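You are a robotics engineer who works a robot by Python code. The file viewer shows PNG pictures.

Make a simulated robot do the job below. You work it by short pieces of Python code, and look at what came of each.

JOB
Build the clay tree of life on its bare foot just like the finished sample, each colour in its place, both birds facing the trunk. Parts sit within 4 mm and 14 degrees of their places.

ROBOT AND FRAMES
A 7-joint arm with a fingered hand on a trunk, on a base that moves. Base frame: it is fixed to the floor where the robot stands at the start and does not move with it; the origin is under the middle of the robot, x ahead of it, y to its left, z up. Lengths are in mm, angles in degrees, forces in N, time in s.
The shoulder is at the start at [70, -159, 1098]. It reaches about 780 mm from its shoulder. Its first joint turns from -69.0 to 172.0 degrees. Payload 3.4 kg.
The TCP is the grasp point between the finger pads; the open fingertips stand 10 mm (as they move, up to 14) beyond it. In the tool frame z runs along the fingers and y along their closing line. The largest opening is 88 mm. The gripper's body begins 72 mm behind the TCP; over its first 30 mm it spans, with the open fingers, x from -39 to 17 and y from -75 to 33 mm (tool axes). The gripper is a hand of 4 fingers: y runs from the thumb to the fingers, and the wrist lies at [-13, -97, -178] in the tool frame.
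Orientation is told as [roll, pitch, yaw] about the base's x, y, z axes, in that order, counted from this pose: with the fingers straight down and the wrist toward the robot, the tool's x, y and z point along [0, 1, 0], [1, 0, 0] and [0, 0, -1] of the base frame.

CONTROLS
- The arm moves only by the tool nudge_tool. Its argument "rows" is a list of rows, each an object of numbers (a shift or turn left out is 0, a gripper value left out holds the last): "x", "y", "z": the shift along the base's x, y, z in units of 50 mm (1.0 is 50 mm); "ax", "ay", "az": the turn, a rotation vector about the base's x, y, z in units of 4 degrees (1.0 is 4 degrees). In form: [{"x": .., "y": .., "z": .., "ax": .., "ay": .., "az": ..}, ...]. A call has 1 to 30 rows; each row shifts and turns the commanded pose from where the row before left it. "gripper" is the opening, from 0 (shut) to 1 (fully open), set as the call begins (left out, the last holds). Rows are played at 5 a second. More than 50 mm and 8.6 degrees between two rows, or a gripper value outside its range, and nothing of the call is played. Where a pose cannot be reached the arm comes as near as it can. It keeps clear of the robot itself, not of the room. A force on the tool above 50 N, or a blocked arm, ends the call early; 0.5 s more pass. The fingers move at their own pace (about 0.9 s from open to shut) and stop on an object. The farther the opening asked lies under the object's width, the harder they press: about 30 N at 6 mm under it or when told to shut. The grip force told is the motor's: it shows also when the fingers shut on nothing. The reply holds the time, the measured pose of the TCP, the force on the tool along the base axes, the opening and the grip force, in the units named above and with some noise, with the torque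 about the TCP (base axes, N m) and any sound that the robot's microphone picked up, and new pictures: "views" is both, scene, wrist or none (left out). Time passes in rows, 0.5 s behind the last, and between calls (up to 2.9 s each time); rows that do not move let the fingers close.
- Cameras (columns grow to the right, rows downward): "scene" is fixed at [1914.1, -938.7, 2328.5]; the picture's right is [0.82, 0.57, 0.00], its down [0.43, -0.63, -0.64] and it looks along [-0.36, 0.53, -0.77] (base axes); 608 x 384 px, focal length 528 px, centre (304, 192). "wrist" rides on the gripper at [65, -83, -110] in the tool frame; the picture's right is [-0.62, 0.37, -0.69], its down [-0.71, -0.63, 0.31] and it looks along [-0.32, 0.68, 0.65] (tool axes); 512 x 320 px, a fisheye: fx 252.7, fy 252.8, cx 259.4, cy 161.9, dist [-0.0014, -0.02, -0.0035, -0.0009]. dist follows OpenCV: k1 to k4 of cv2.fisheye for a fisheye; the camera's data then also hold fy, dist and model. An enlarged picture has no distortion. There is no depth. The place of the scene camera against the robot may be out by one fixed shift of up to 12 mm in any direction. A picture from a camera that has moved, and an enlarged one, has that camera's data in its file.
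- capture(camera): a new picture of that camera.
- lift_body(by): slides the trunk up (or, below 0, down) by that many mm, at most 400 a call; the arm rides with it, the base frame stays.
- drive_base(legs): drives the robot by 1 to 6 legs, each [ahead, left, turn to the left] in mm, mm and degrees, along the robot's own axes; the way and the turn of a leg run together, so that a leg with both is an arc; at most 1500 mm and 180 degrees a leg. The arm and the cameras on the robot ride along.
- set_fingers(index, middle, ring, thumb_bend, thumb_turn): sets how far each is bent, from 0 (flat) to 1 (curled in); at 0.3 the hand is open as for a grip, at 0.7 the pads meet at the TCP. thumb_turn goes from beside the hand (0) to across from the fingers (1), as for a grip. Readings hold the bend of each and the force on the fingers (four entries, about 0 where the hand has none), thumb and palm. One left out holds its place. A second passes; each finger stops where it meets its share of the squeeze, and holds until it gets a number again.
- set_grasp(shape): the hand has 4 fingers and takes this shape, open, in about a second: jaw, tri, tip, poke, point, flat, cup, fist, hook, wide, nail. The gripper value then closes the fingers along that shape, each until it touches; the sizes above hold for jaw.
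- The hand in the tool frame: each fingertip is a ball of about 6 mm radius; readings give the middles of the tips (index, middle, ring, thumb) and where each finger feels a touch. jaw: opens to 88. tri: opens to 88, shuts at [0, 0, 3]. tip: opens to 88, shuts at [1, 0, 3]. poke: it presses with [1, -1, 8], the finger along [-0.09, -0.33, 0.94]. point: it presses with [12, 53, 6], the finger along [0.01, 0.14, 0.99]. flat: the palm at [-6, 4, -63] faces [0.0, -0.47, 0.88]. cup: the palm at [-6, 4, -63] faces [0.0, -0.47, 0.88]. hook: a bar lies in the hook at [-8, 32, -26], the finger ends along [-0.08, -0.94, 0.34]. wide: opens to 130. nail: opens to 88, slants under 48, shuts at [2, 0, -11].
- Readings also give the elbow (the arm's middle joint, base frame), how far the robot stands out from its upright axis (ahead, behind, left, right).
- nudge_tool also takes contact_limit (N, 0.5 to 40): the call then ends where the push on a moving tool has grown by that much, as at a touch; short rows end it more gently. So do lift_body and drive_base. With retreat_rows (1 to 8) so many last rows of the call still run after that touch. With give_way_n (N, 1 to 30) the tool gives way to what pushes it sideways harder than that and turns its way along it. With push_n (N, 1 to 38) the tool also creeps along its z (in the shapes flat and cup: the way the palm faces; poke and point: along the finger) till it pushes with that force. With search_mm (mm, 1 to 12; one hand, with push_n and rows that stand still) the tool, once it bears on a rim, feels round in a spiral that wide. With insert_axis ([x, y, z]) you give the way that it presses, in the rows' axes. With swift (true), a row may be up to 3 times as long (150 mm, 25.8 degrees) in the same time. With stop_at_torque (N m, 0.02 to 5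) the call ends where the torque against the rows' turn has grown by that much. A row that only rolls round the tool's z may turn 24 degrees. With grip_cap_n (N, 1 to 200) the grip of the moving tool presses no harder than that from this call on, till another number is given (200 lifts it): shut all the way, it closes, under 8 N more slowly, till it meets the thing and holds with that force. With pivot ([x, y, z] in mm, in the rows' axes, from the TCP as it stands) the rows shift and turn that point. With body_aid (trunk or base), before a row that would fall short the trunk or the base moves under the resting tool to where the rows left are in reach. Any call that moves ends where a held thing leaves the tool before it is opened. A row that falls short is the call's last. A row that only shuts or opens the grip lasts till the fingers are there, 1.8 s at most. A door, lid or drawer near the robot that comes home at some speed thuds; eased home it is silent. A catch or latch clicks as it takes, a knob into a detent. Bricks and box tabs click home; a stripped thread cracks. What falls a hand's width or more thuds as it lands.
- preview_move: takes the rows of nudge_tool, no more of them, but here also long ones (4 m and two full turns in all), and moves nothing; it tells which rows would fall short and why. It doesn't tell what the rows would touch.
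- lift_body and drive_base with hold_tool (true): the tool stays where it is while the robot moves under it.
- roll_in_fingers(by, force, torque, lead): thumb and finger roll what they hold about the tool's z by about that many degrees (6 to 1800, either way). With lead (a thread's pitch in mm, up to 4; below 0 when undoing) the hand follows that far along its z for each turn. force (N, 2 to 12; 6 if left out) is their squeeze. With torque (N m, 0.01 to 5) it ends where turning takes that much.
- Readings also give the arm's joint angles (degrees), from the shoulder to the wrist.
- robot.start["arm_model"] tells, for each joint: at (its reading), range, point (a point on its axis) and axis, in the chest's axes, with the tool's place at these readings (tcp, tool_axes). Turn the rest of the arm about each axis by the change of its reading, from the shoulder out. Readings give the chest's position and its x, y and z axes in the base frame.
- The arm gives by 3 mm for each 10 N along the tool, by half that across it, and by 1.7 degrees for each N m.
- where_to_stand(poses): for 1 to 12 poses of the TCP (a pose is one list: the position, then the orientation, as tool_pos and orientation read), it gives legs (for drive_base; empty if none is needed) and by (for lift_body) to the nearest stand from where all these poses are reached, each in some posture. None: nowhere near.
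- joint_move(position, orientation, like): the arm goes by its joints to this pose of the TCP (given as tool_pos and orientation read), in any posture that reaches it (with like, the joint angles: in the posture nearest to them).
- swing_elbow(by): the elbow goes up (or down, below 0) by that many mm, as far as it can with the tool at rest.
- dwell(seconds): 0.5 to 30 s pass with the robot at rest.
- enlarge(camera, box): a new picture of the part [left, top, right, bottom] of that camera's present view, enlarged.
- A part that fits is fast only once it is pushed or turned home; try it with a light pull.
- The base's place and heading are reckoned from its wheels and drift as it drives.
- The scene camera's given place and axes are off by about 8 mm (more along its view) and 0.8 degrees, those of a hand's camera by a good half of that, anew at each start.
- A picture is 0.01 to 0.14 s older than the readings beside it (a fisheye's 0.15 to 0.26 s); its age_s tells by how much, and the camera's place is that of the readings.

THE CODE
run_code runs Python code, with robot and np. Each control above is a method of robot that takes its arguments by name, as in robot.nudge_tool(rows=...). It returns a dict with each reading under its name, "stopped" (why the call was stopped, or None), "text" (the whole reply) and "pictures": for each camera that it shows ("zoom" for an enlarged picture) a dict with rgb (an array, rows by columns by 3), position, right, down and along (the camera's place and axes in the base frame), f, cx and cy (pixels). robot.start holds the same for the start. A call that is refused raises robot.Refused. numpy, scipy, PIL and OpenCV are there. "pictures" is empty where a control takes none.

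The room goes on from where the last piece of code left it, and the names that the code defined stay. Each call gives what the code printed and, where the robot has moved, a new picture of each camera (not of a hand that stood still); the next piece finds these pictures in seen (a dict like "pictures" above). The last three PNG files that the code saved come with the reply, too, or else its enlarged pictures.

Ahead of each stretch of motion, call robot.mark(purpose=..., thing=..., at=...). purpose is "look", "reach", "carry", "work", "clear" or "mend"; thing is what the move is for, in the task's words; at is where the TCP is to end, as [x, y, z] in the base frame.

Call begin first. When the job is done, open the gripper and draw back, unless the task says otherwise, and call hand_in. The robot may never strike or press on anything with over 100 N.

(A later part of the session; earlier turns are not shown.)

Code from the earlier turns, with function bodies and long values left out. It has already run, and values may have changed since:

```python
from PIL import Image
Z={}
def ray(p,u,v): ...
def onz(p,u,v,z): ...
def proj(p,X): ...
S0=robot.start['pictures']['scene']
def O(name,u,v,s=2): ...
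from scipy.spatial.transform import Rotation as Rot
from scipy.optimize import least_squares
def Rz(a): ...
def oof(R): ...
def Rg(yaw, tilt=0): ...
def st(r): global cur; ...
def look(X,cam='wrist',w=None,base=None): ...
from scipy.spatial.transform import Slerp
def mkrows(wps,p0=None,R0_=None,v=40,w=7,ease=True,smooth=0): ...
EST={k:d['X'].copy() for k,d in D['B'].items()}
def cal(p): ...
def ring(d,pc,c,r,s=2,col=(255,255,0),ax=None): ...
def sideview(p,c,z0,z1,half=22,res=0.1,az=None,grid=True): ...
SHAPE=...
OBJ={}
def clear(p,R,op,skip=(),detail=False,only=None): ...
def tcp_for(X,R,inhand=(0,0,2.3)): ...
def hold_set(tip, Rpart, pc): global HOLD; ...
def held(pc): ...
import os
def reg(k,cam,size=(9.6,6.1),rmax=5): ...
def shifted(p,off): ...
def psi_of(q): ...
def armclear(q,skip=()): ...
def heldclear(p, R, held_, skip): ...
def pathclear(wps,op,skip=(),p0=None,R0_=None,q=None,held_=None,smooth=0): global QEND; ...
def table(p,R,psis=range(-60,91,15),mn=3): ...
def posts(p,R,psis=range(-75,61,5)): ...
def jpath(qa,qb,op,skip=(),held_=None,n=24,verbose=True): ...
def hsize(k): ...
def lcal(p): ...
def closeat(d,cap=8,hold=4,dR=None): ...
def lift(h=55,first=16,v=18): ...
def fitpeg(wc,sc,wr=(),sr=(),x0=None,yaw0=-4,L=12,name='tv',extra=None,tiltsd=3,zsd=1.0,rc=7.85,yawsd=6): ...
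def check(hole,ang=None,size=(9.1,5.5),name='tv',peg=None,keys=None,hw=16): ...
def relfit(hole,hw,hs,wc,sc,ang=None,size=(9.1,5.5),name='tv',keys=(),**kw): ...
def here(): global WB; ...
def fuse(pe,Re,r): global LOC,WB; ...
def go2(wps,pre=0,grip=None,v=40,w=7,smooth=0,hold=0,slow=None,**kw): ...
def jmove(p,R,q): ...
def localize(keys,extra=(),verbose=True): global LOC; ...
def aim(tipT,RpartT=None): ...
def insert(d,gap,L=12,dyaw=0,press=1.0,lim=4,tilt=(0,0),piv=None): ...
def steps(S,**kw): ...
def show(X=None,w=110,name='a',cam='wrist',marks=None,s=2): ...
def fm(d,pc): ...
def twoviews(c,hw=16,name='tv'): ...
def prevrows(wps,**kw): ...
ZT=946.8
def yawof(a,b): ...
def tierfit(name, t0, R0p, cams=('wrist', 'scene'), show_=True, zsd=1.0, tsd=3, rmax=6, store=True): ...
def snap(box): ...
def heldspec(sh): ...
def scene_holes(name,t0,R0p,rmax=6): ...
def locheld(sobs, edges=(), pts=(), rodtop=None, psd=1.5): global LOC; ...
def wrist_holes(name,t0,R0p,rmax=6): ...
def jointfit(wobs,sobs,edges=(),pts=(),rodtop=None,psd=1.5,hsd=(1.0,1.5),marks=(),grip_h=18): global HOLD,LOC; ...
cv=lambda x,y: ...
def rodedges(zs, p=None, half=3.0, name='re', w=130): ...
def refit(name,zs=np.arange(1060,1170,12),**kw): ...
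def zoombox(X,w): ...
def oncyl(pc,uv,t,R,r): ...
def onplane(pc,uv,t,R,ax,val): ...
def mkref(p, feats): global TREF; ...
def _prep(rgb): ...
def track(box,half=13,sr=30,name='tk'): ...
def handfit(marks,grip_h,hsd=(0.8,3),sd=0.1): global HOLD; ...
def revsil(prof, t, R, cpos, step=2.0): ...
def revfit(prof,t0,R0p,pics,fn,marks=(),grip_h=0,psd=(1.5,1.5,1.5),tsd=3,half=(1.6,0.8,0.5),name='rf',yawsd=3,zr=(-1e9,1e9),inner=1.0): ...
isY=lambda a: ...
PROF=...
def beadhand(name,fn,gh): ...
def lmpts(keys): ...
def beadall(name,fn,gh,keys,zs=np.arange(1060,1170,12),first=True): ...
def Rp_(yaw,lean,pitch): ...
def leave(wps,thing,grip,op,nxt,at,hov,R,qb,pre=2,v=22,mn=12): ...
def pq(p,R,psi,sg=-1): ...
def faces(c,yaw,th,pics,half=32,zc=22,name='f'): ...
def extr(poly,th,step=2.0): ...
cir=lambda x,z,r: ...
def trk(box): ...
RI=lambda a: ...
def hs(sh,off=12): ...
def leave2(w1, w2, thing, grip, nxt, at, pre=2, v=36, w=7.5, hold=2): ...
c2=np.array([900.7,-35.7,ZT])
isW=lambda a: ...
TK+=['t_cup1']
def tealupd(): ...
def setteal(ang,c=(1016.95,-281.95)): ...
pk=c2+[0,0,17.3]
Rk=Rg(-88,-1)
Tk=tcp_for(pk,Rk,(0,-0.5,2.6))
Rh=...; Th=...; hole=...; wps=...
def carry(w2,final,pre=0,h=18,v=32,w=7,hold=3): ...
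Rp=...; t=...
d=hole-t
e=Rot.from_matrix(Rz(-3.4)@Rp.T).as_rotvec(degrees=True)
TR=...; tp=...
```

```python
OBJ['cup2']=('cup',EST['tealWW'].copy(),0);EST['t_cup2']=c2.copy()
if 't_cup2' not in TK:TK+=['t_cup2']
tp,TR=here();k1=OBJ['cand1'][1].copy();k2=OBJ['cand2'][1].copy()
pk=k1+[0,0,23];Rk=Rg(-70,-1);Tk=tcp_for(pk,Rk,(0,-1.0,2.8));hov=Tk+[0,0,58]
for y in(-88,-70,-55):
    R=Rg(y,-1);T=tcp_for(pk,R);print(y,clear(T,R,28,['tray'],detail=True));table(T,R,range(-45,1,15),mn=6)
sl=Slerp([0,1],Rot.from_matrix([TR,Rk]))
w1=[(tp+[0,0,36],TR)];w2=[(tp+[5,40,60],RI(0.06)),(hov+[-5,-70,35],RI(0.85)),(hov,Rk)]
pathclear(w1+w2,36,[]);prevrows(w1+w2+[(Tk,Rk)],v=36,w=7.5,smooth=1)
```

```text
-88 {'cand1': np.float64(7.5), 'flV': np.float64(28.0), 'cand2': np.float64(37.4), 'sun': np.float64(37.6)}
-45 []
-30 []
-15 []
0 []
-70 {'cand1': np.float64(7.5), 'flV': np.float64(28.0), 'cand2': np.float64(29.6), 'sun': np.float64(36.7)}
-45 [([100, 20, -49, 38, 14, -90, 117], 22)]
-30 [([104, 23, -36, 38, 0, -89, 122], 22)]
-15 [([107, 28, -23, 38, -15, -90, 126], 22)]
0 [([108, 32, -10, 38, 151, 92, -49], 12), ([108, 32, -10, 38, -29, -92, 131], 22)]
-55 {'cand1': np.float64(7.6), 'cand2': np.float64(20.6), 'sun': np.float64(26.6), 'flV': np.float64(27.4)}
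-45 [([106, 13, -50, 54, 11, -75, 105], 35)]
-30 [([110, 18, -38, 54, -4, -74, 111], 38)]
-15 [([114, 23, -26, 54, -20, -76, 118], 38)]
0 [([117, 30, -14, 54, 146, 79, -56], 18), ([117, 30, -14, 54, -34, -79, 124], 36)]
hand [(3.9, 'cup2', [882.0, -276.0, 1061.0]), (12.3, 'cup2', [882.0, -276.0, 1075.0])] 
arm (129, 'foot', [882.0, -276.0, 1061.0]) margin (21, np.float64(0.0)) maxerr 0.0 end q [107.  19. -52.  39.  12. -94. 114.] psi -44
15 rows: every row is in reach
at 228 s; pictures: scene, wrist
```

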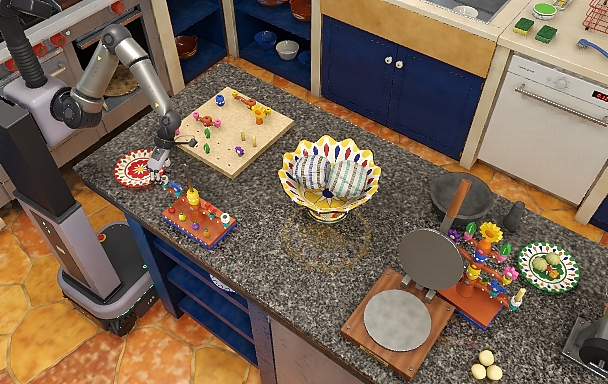

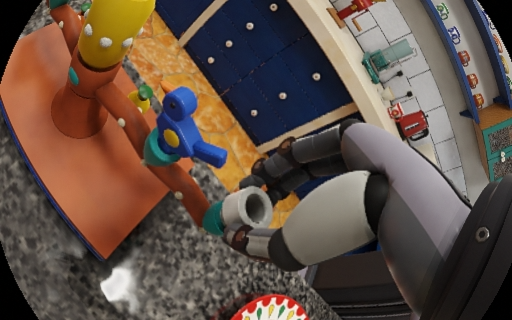

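```python
Rk=Rg(-60,-1);Tk=tcp_for(pk,Rk,(0,-1.0,2.8));hov=Tk+[0,0,58]
sl=Slerp([0,1],Rot.from_matrix([TR,Rk]))
w2=[(tp+[5,40,60],RI(0.06)),(hov+[-5,-70,35],RI(0.85)),(hov,Rk)]
pathclear(w1+w2,38,[])
if prevrows(w1+w2+[(Tk,Rk)],v=36,w=7.5,smooth=1):
    r=leave2(w1,w2,'candle cup',38/88,'candle',Tk)
    localize(TK)
    def mk(d,pc): ring(d,pc,k1+[0,0,46],6);ring(d,pc,k1,6,col=(0,255,255))
    show(pk,w=90,name='a',marks=mk)
    def mk(d,pc): ring(d,pc,EST['tealWW']+[0,0,24.8],12.9);ring(d,pc,EST['tealWW'],7.85,col=(0,255,255))
    show(EST['tealWW']+[20,0,15],w=50,name='b',cam='scene',marks=mk)
    Image.fromarray(np.hstack([sideview(look(k+[0,0,28],cam='scene',base=cal(S0),w=60),k,ZT-10,ZT+62,half=14) for k in(k1,k2)]+[sideview(look(k+[0,0,28],base=lcal(WB),w=100),k,ZT-10,ZT+62,half=14) for k in(k1,k2)])).save('sv.png')
```

```text
hand [(4.8, 'cup2', [882.0, -276.0, 1061.0]), (12.9, 'cup2', [882.0, -276.0, 1075.0])] 
arm (129, 'foot', [882.0, -276.0, 1061.0]) margin (24, np.float64(0.0)) maxerr 0.0 end q [111.  14. -51.  50.   8. -84. 106.] psi -42
15 rows: every row is in reach
stop: None | t 230.6 pos [880.9, -277.2, 1083.7] ori [-1.0, -0.5, -88.4] F [0.6, -0.8, 0.0] open 37.5 grip 0.0
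   q [147.0, 6.4, -80.6, 121.3, -7.0, -52.7, 101.3] elbow [621.4, -129.6, 1415.8] base [404.1, -348.1, 89.6] chest [403.4, -348.9, 1187.5]
stop: None | t 234.2 pos [916.2, 90.3, 1030.5] ori [-1.1, 0.0, -60.3] F [0.1, -0.5, -0.9] open 37.5 grip 0.0
   q [113.6, 14.8, -47.5, 51.1, 3.2, -83.5, 108.5] elbow [655.7, -32.8, 1275.7] base [404.1, -348.1, 89.6] chest [404.5, -347.6, 1187.6]
   pose [917.86, 92.28, 1030.65] aim-read [2.0, 0.6, -0.1] [0.1, -0.1, 0.2] psi -37 meanF [0.33, 0.31, 0.09]
  localize ['t_frR', 't_birdB'] pose [917.2, 92.93, 1030.74] shift [-0.66, 0.65, 0.09] rot [-0.11, 0.01, 0.06] res [0.05, 0.09]
at 234 s; pictures: scene, wrist, a.png, b.png, sv.png
```

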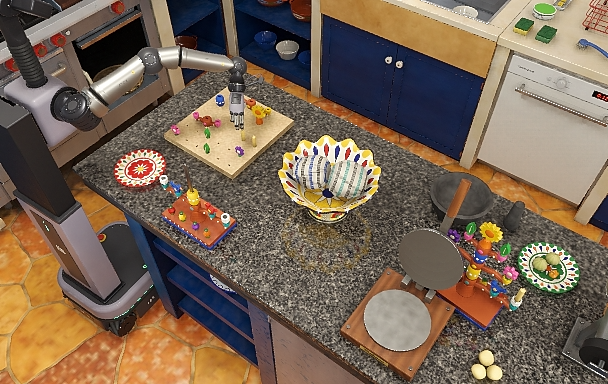

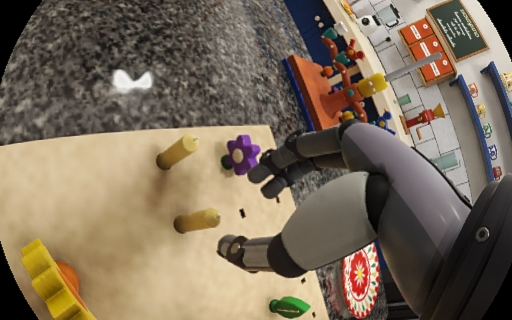

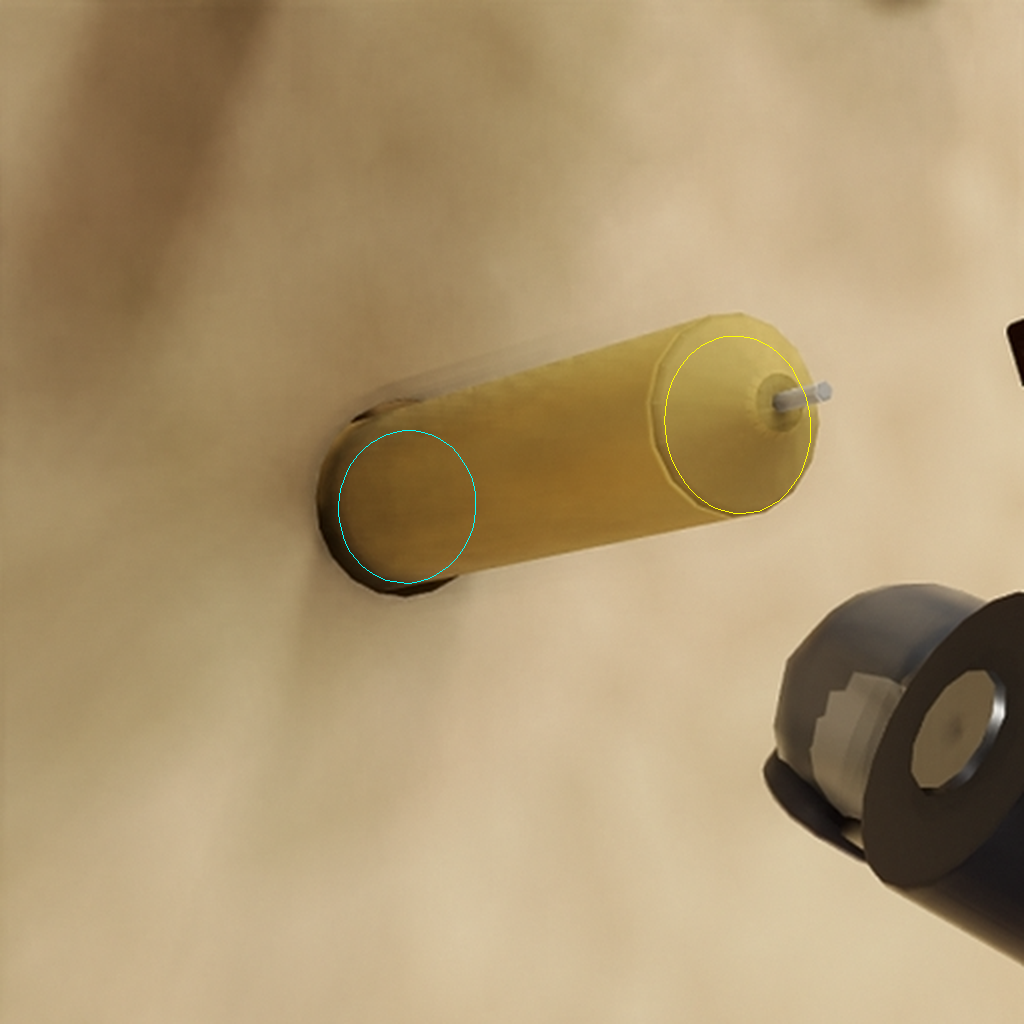

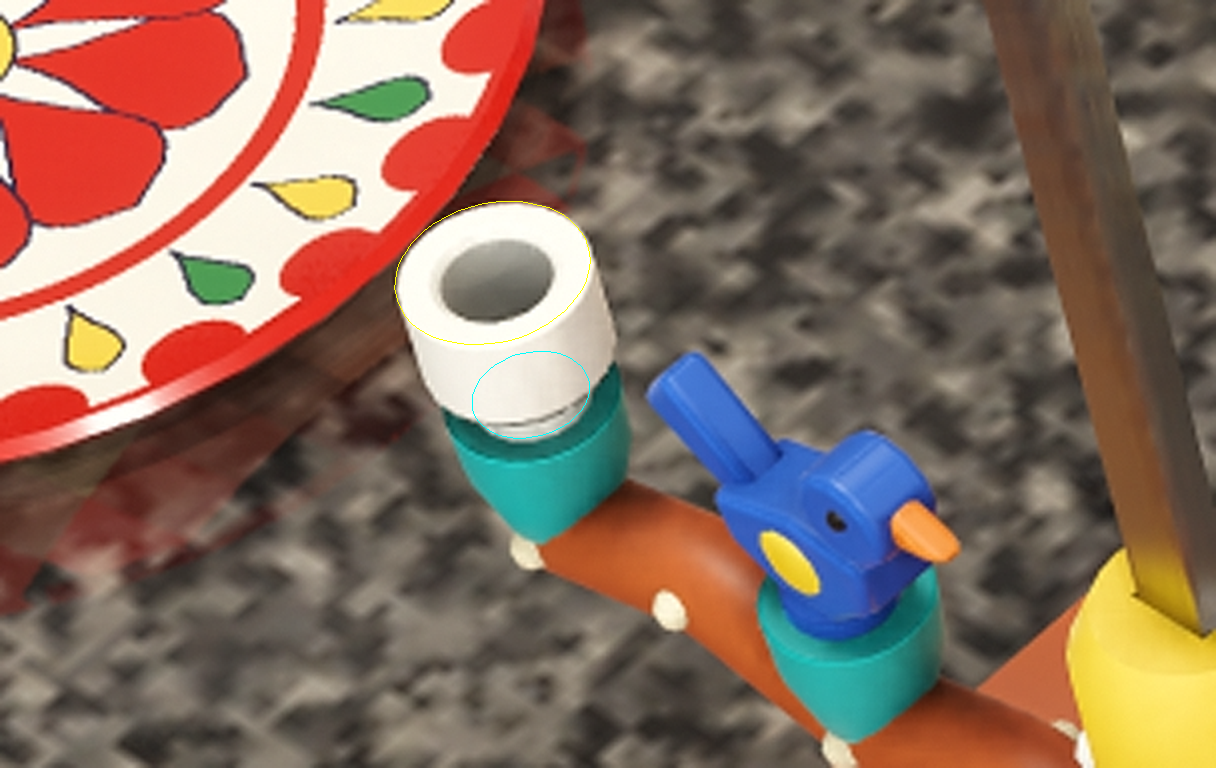

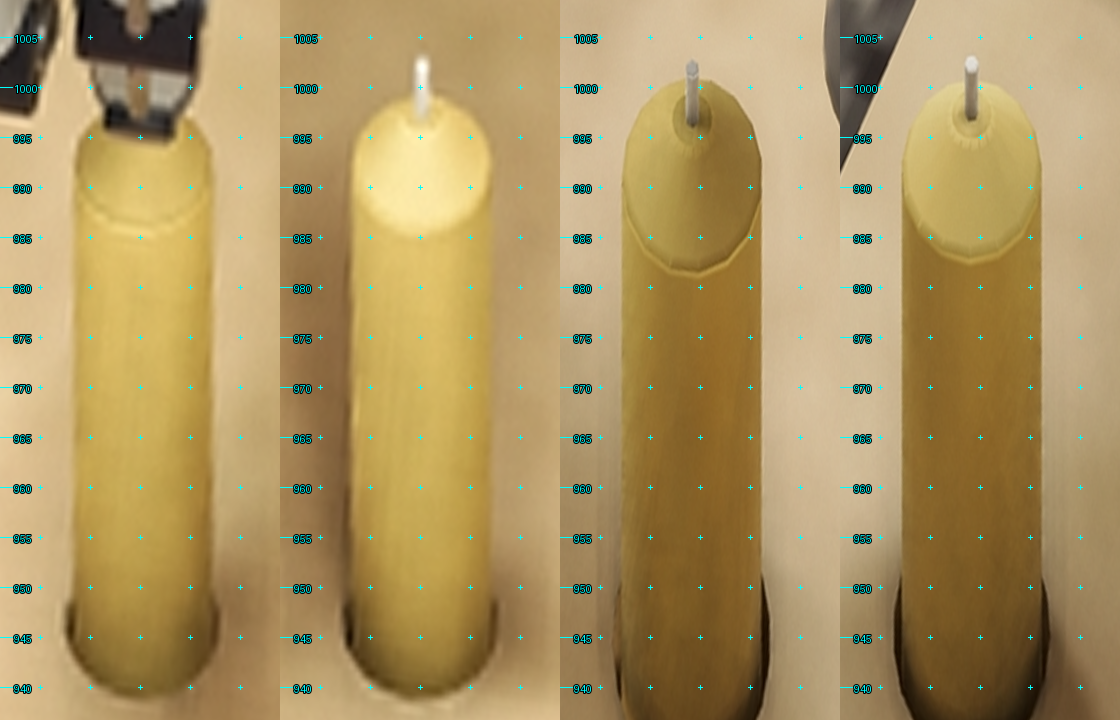

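```python
k1=np.array([918.4,93.55,ZT]);k2=np.array([973.3,89.6,ZT])
localize(TK,extra=[('wick',k1+[0,0,55.8],Z['a'],O('a',824,391)[1:])])
SHAPE['cand']=np.array([(r_*np.cos(a),r_*np.sin(a),z) for z,r_ in[(z,7) for z in range(0,47,2)]+[(49,3),(52,1),(56,1)] for a in np.arange(16)*np.pi/8])
OBJ['cand1']=('cand',k1,0);OBJ['cand2']=('cand',k2,0)
pk=k1+[0,0,23];Tk=tcp_for(pk,Rk,(0,-1.0,2.8))
wps=[(Tk+[0,0,35],Rk),(Tk,Rk)];pathclear(wps,28,['tray'])
r=go2(wps,v=15,hold=2,grip=29/88)
localize(TK);tp,TR=here();print('in hand',TR.T@(pk-tp),Tk-tp)
def mk(d,pc): ring(d,pc,k1+[0,0,45.7],7);ring(d,pc,k1,7.8,col=(0,255,255))
show(pk+[0,0,5],w=130,name='a',marks=mk)
```

```text
localize ['t_frR', 't_birdB', 'wick'] pose [916.79, 93.32, 1030.88] shift [-0.41, 0.39, 0.14] rot [0.07, 0.01, 0.06] res [0.21, 0.08, 0.16]
hand [(5.6, 'cand1', [919.0, 93.0, 973.0]), (5.6, 'cand1', [919.0, 93.0, 984.0])] 
arm (80, 'sun', [919.0, 93.0, 973.0]) margin (32, np.float64(0.0)) maxerr 0.0 end q [106.  17. -45.  49.   5. -79. 111.] psi -39
stop: None | t 235.8 pos [918.7, 90.2, 972.7] ori [-0.9, 0.3, -60.2] F [0.0, 0.5, -0.2] open 29.8 grip 0.0
   q [107.5, 16.0, -44.9, 51.3, 5.1, -77.8, 111.2] elbow [660.0, -24.5, 1247.2] base [404.1, -348.1, 89.5] chest [404.6, -347.6, 1187.6]
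   pose [919.02, 91.95, 972.98] aim-read [-0.2, 1.7, -0.8] [-0.4, -0.1, 0.2] psi -38 meanF [-0.17, 0.02, -0.03]
  localize ['t_birdB'] pose [918.89, 91.8, 973.36] shift [-0.13, -0.14, 0.38] rot [-0.01, 0.03, -0.02] res [0.02]
in hand [ 0.5 -1.7  3.6] [ 0.1  0.9 -0.8]
at 236 s; pictures: scene, wrist, a.png
```

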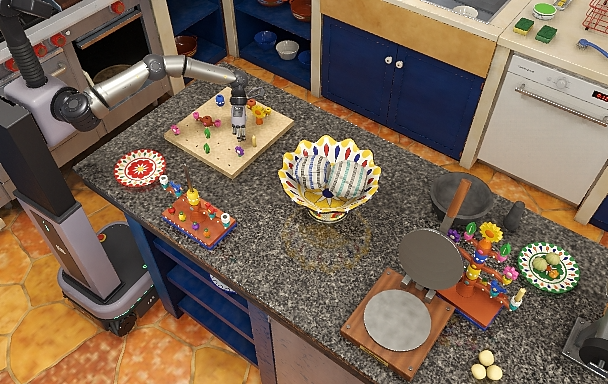

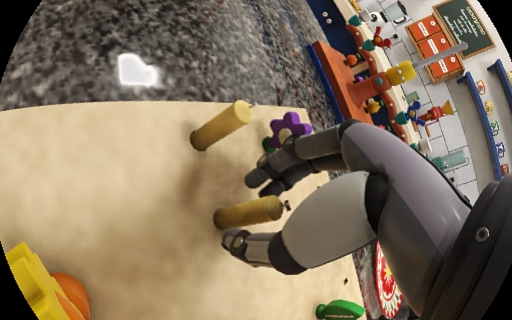

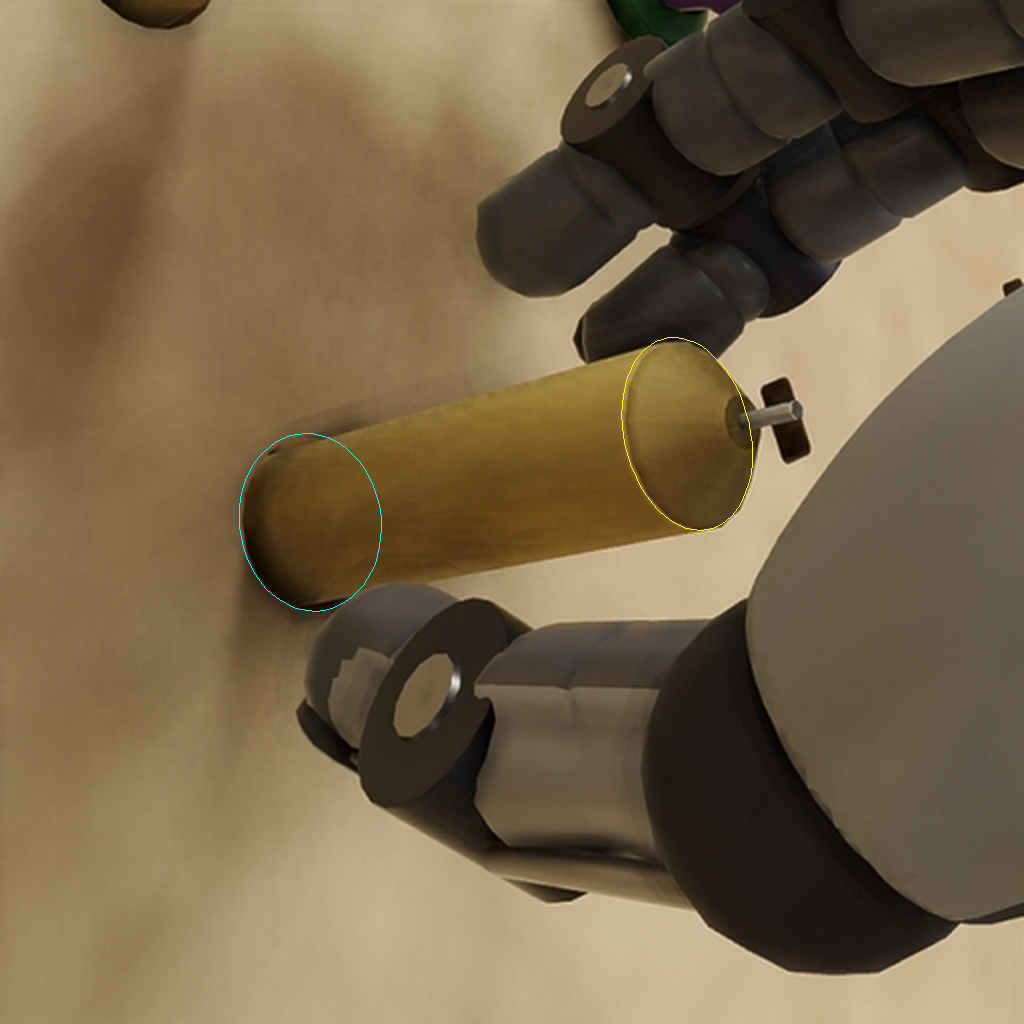

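```python
tp,TR=here()
r=closeat(TR@[0.5,-1.1,0.3],cap=7,hold=5)
localize(TK);hold_set(k1,np.eye(3),lcal(WB))
hole=EST['tealWW']+[0,0,24.8]
robot.mark(purpose='carry',thing='candle',at=(hole+[0,0,25]).round(1).tolist())
tp,TR=here();r=go2([(tp+[0,0,20],TR),(tp+[0,0,66],TR)],v=14,hold=2);print(r['fingertips'],r['finger forces'])
localize(TK)
t,Rp=held(lcal(WB));print(t)
def mk(d,pc): ring(d,pc,t+[0,0,45.7],7);ring(d,pc,t+[0,0,-12],7,col=(0,255,255))
show(t+[0,0,18],w=140,name='a',marks=mk);show(t+[0,0,10],w=50,name='b',cam='scene',marks=mk)
```

```text
stop: None | t 237.5 pos [920.1, 91.7, 972.1] ori [-0.8, 0.4, -60.2] F [0.3, 1.1, 0.3] open 8.8 grip 5.0
   q [107.2, 16.2, -44.8, 50.7, 5.2, -78.1, 111.3] elbow [662.9, -22.6, 1247.7] base [404.1, -348.1, 89.6] chest [404.6, -347.6, 1187.6]
   pose [919.4, 93.01, 972.79] aim-read [-1.4, -0.0, 0.6] [-0.1, 0.1, 0.0] psi -38 meanF [0.06, -0.13, 0.23]
[1.9, 3.1, 0.0, 0.0, 4.4, 0.0] [[8.2, 5.5, 3.1], [-7.2, 8.7, 3.2], [-21.5, -5.7, -48.8], [0.2, -12.2, 1.8]]
  localize ['t_birdB'] pose [919.48, 93.05, 972.63] shift [0.08, 0.04, -0.16] rot [0.01, -0.01, 0.01] res [0.01]
stop: None | t 239.4 pos [920.2, 92.9, 1037.6] ori [-0.8, 0.4, -60.2] F [-1.2, -0.4, 0.5] open 5.7 grip 7.7
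   q [114.1, 15.1, -47.8, 50.3, 3.2, -84.0, 108.2] elbow [657.1, -34.4, 1278.1] base [404.1, -348.1, 89.5] chest [404.6, -347.5, 1187.6]
   pose [919.76, 93.38, 1038.29] aim-read [-0.6, -0.7, 0.8] [0.1, 0.1, 0.0] psi -37 meanF [-0.29, 0.22, 0.18]
[[7.5, 5.3, 4.4], [-7.3, 7.8, 2.6], [-20.8, -3.7, -54.7], [0.2, -12.2, 1.8]] [3.2, 3.6, 0.0, 0.1, 6.2, 0.1]
  localize ['t_frO', 't_birdB', 't_birdR'] pose [920.1, 94.36, 1038.43] shift [0.33, 0.97, 0.15] rot [-0.05, 0.02, 0.09] res [0.07, 0.12, 0.09]
[ 919.1   94.8 1012.6]
at 239 s; pictures: scene, wrist, a.png, b.png
```

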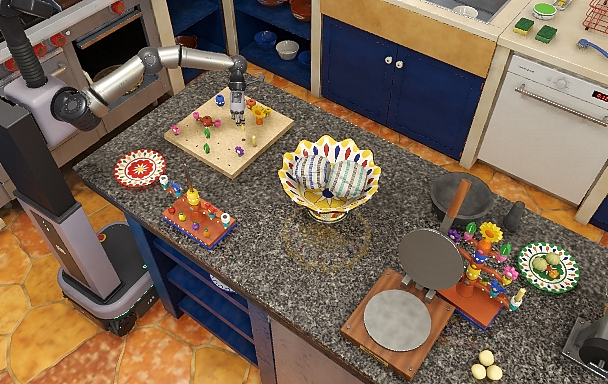

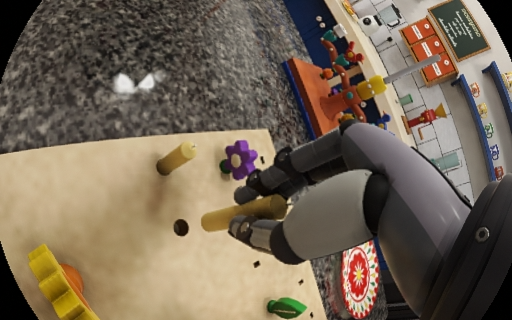

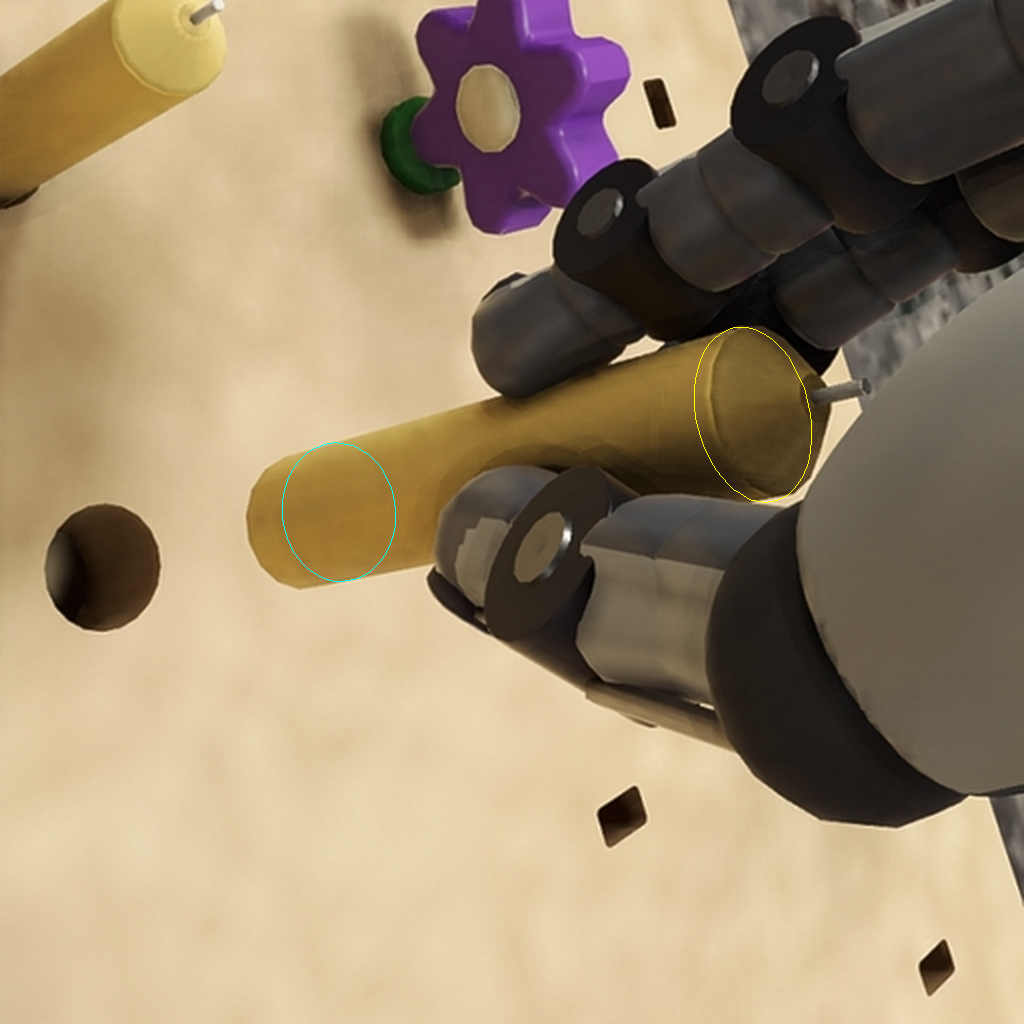

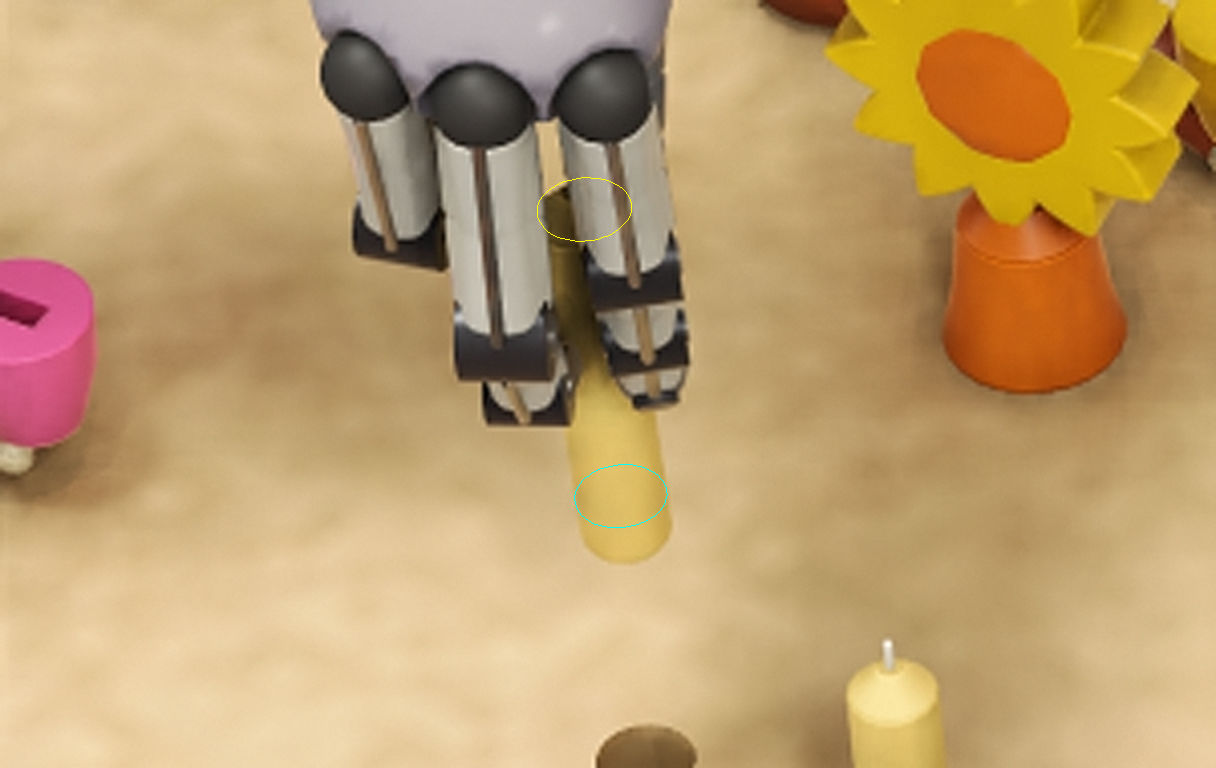

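```python
isC=lambda a:(a[...,2]<0.64*a[...,1])&(a[...,1]>0.66*a[...,0])&(a[...,0]>60)
pw=lcal(Z['a']);ps=cal(Z['b'])
for L in(63,64,65,66):
    pr=[(0,0),(0,7),(L,7),(L+4,2),(L+4,0)]
    t1,R1=revfit(pr,t+[0,0,45.7-L],np.eye(3),[(pw,0.3),(ps,0.4)],isC,marks=[([0,0,L+9.7],ray(pw,*O('a',866,386)[1:]),0.2)],grip_h=L-23,psd=(1.5,1.5,0.5),half=(2,1,0.6),name='rf%d'%L)
os.remove('rf63.png');os.remove('rf66.png')
```

```text
revfit [919.09, 95.31, 994.95] [2.52, -0.34, -0.01] delta [-0.21, -1.29, -0.39, 2.52, -0.34, -0.0] sd [0.07, 0.21, 0.23, 0.37, 0.15, 3.0] n 94 med 0.11 marks 0.1
  revfit [919.08, 95.14, 994.11] [2.14, -0.28, -0.03] delta [-0.18, -1.23, -0.22, 2.14, -0.28, -0.03] sd [0.06, 0.19, 0.19, 0.29, 0.14, 3.0] n 101 med 0.1 marks 0.2
  revfit [919.08, 94.94, 993.66] [1.33, -0.2, -0.09] delta [-0.12, -0.88, 0.35, 1.33, -0.2, -0.08] sd [0.06, 0.19, 0.18, 0.3, 0.13, 3.0] n 99 med 0.1 marks 0.2
  revfit [919.02, 94.78, 993.27] [0.62, -0.07, -0.0] delta [-0.08, -0.53, 0.97, 0.62, -0.07, 0.0] sd [0.07, 0.2, 0.2, 0.34, 0.13, 3.0] n 101 med 0.14 marks 0.2
at 239 s; pictures: rf64.png, rf65.png
```

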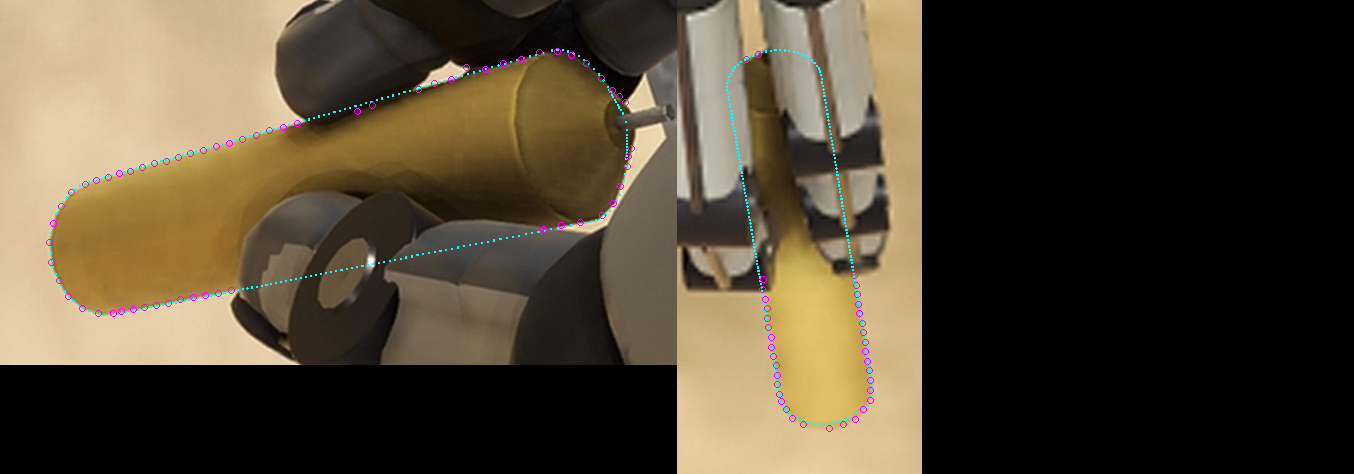

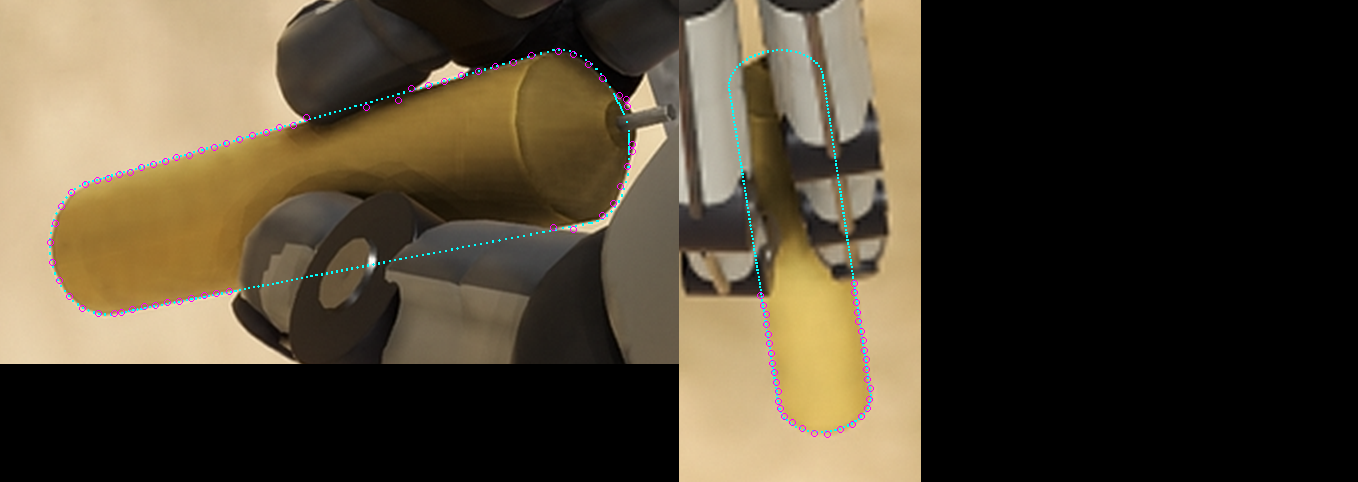

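```python
L=64.3;PROF['cand']=[(0,0),(0,7),(L,7),(L+4,2),(L+4,0)]
t1,R1=revfit(PROF['cand'],t+[0,0,45.7-L],np.eye(3),[(pw,0.3),(ps,0.4)],isC,marks=[([0,0,L+9.7],ray(pw,*O('a',866,386)[1:]),0.2)],grip_h=L-23,psd=(1.5,1.5,0.5),half=(2,1,0.6));os.remove('rf.png')
hold_set(t1,R1,lcal(WB));BOX=zoombox(t+[0,0,18],150)
tp,TR=here();Th,Rh=aim(hole+[0,0,8],Rz(-24));print(Th,oof(Rh))
sl=Slerp([0,1],Rot.from_matrix([TR,Rh]))
wps=[(tp+[-3,-35,40],RI(0.05)),(Th+[5,110,40],RI(0.8)),(Th+[0,20,26],RI(0.98)),(Th+[0,0,12],Rh)]
pathclear(wps,8,['cand1'],held_=hs('cand',18))
if prevrows(wps+[(Th+[0,0,-25],Rh)],v=32,w=7.5,smooth=1):
    r=go2(wps,v=32,w=7,smooth=1,slow=([(Th,Rh)],6),hold=3);print(r['fingertips'],r['finger forces'])
    t,Rp=held(lcal(WB))
    def mk(d,pc): ring(d,pc,t+Rp[:,2]*L,7);ring(d,pc,t,7,col=(0,255,255));ring(d,pc,hole,12.9,col=(255,0,255));ring(d,pc,hole,8.5,col=(255,0,255))
    show(t+[0,0,22],w=150,name='a',marks=mk);show(t+[0,0,15],w=50,name='b',cam='scene',marks=mk)
```

```text
revfit [919.1, 95.0, 993.87] [1.93, -0.27, -0.02] delta [-0.16, -1.24, -0.16, 1.93, -0.27, -0.02] sd [0.06, 0.18, 0.16, 0.28, 0.13, 3.0] n 101 med 0.09 marks 0.2
[ 884.4 -273.9 1108. ] [ -2.   -1.1 -84.2]
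hand [(54.2, 'cup2', [884.0, -274.0, 1120.0]), (54.7, 'cand2', [919.0, 85.0, 1049.0])] 
arm (151, 'foot', [884.0, -274.0, 1120.0]) margin (22, np.float64(0.0)) maxerr 0.0 end q [146.   3. -84. 119.  -6. -57.  93.] psi -35
held [(36.8, 'cup2', [884.0, -274.0, 1120.0]), (44.8, 'cup2', [884.0, -262.0, 1128.0])]
15 rows: every row is in reach
stop: None | t 243.2 pos [885.8, -277.9, 1107.2] ori [-2.0, -1.3, -84.0] F [0.4, 0.3, 0.2] open 6.8 grip 7.0
   q [151.2, 4.2, -81.1, 119.9, -12.7, -55.5, 99.5] elbow [608.6, -144.7, 1426.7] base [404.1, -348.1, 89.5] chest [403.9, -349.3, 1187.5]
   pose [885.0, -275.17, 1107.95] aim-read [-1.4, 2.8, 0.0] [0.2, 0.0, -0.2] psi -29 meanF [-0.07, 0.24, 0.09]
[[7.5, 4.5, 3.1], [-7.3, 7.8, 2.6], [-20.8, -3.7, -54.7], [0.2, -12.2, 1.8]] [4.2, 4.3, 0.1, 0.1, 6.5, 0.0]
at 243 s; pictures: scene, wrist, a.png, b.png
```

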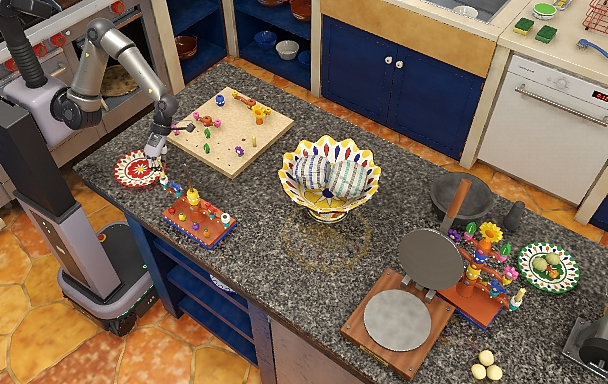

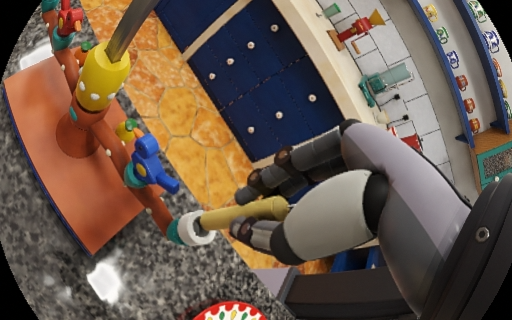

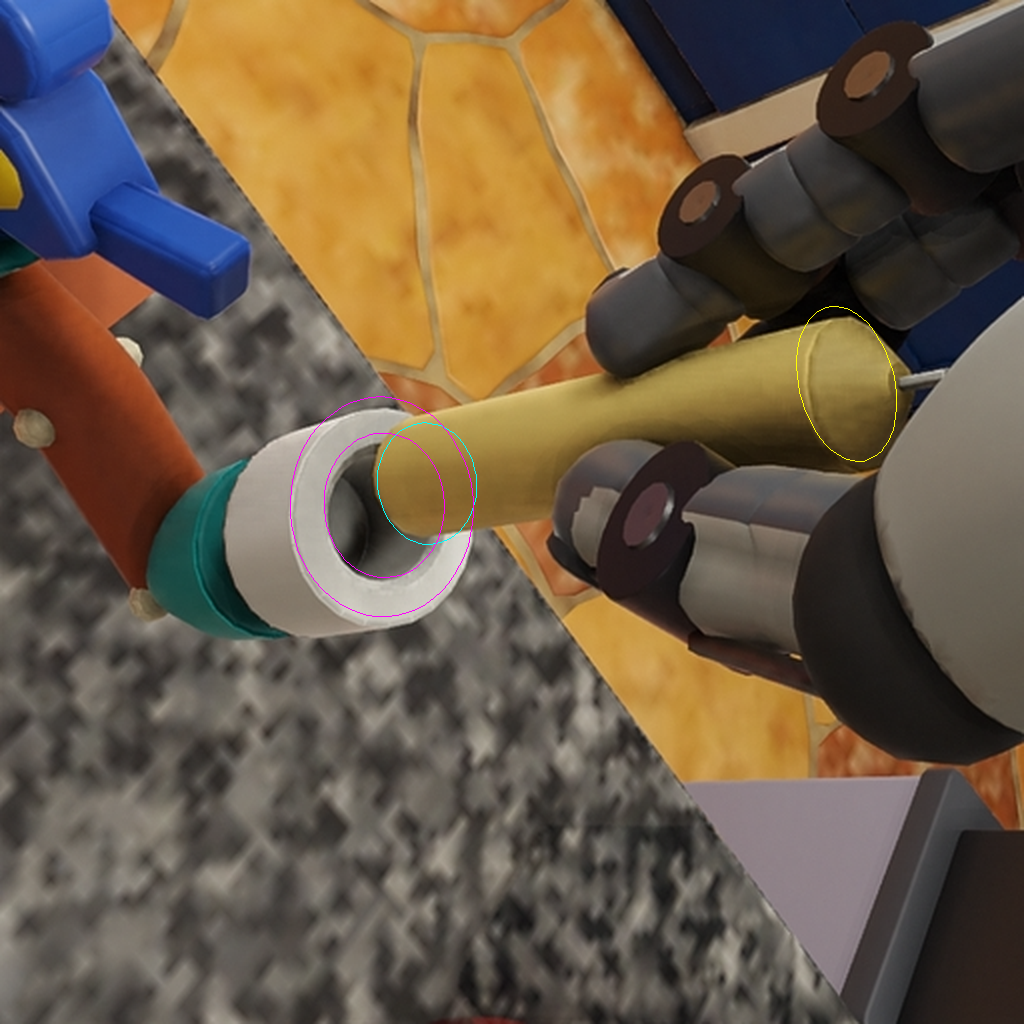

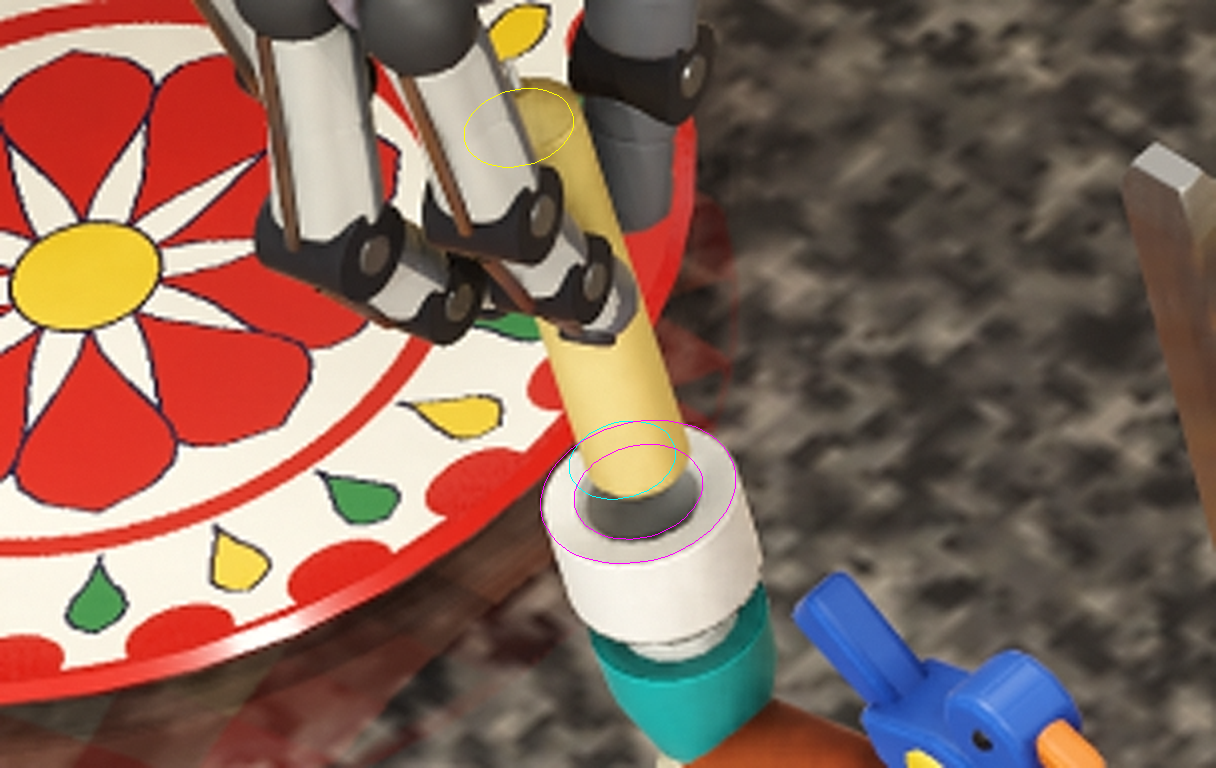

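```python
def ringc(pc,name,pts,c,r):
    X=np.array([onz(pc,*O(name,*p)[1:],c[2]) for p in pts]);s=least_squares(lambda x:np.linalg.norm(X[:,:2]-x,axis=1)-r,c[:2]);print('  ring',(s.x-c[:2]).round(2),'res',np.abs(s.fun).max().round(2));return np.r_[s.x,c[2]]
cs=ringc(cal(Z['b']),'b',[(542,500),(560,545),(620,564),(690,549),(730,510),(737,478),(712,436)],hole,12.9)
hole=cs.copy()
cw=ringc(lcal(Z['a']),'a',[(290,510),(298,465),(325,425),(380,408),(471,545),(455,590),(410,622),(350,618),(305,572)],hole,12.9)
localize([],extra=[('rim',hole,Z['a'],proj(lcal(Z['a']),cw))])
isC2=lambda a:(a[...,2]<0.64*a[...,1])&(a[...,1]>0.77*a[...,0])&(a[...,0]>60)
t,Rp=held(lcal(WB));pw=lcal(Z['a']);ps=cal(Z['b'])
t,Rp=revfit(PROF['cand'],t,Rp,[(pw,0.3),(ps,0.4)],isC2,grip_h=L-23,psd=(1.5,1.5,0.7),half=(2.5,1.2,0.6));hold_set(t,Rp,lcal(WB));print(hole-t)
```

```text
ring [ 0.4 -0.1] res 0.21
  ring [-1.2  0.8] res 0.44
  localize ['rim'] pose [886.09, -275.94, 1107.95] shift [1.08, -0.77, -0.0] rot [0.02, 0.0, 0.03] res [0.07]
  revfit [886.48, -275.17, 1064.98] [0.24, -2.02, -23.78] delta [0.44, 1.5, 1.56, -0.48, -1.9, -0.02] sd [0.07, 0.07, 0.17, 0.18, 0.17, 3.0] n 101 med 0.08 marks None
[-3.2  0.9 -9.6]
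at 243 s; pictures: rf.png
```

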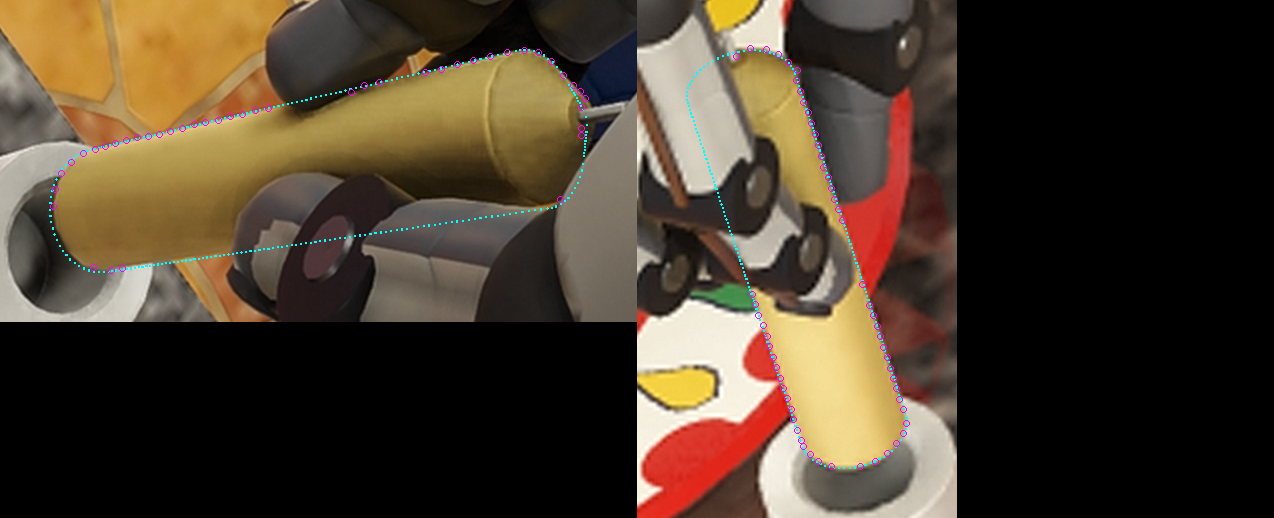

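```python
def upright(Rp):
    z=Rp[:,2];a=np.cross(z,[0,0,1]);return Rot.from_rotvec(a/np.linalg.norm(a)*np.arcsin(np.linalg.norm(a))).as_matrix()@Rp
Th,Rh=aim(hole+[0,0,4],upright(Rp))
r=go2([(Th,Rh)],v=6,hold=3)
isW2=lambda a:(a.max(-1)-a.min(-1)<0.16*a.max(-1))&(a.max(-1)>150)
def candcheck(hole):
    here();t,Rp=held(lcal(WB))
    def mk(d,pc): ring(d,pc,t,7,col=(0,255,255));ring(d,pc,hole,12.9,col=(255,0,255))
    show(t+[0,0,22],w=150,name='a');show(t+[0,0,15],w=50,name='b',cam='scene');os.remove('a.png');os.remove('b.png')
    pc_=lcal(look(hole,w=70,base=lcal(WB)))
    cw,_=revfit(PROF['cup'],hole-[0,0,24.8],np.eye(3),[(pc_,0.3)],isW2,grip_h=20,psd=(2,2,0.05),tsd=0.1,zr=(9.65,30),half=(2.5,1.2,0.6),name='rc');cw=cw+[0,0,24.8]
    p=look(hole,w=70,base=lcal(WB));localize([],extra=[('rim',hole,p,proj(lcal(p),cw))])
    t,Rp=held(lcal(WB));t,Rp=revfit(PROF['cand'],t,Rp,[(lcal(Z['a']),0.3),(cal(Z['b']),0.4)],isC2,grip_h=L-23,psd=(1.5,1.5,0.7),half=(2.5,1.2,0.6));hold_set(t,Rp,lcal(WB));print('hole-foot',(hole-t).round(2));return t,Rp
t,Rp=candcheck(hole)
```

```text
stop: None | t 244.1 pos [883.0, -276.1, 1103.2] ori [-3.7, -0.4, -84.0] F [0.0, -1.1, 0.4] open 6.8 grip 7.0
   q [151.8, 5.3, -80.8, 119.6, -12.3, -56.1, 98.7] elbow [618.5, -147.5, 1431.3] base [404.1, -348.1, 89.6] chest [403.9, -349.3, 1187.5]
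   pose [883.83, -275.42, 1102.57] aim-read [1.2, -0.1, -0.5] [-0.0, 0.2, 0.1] psi -28 meanF [-0.24, 0.05, -0.37]
  revfit [883.16, -274.48, 1030.6] [0.0, 0.0, 0.0] delta [-0.14, -0.23, -0.0, 0.0, 0.0, 0.0] sd [0.09, 0.13, 0.05, 0.1, 0.1, 3.0] n 34 med 0.05 marks None
  localize ['rim'] pose [883.91, -275.28, 1102.45] shift [0.08, 0.15, -0.12] rot [-0.0, -0.0, 0.0] res [0.01]
  revfit [883.1, -273.91, 1060.29] [0.19, -0.18, -23.82] delta [0.08, 0.08, 0.78, 0.03, -0.03, -0.0] sd [0.07, 0.07, 0.16, 0.16, 0.16, 3.0] n 108 med 0.08 marks None
hole-foot [ 0.2 -0.3 -4.9]
at 244 s; pictures: scene, wrist, rc.png, rf.png
```

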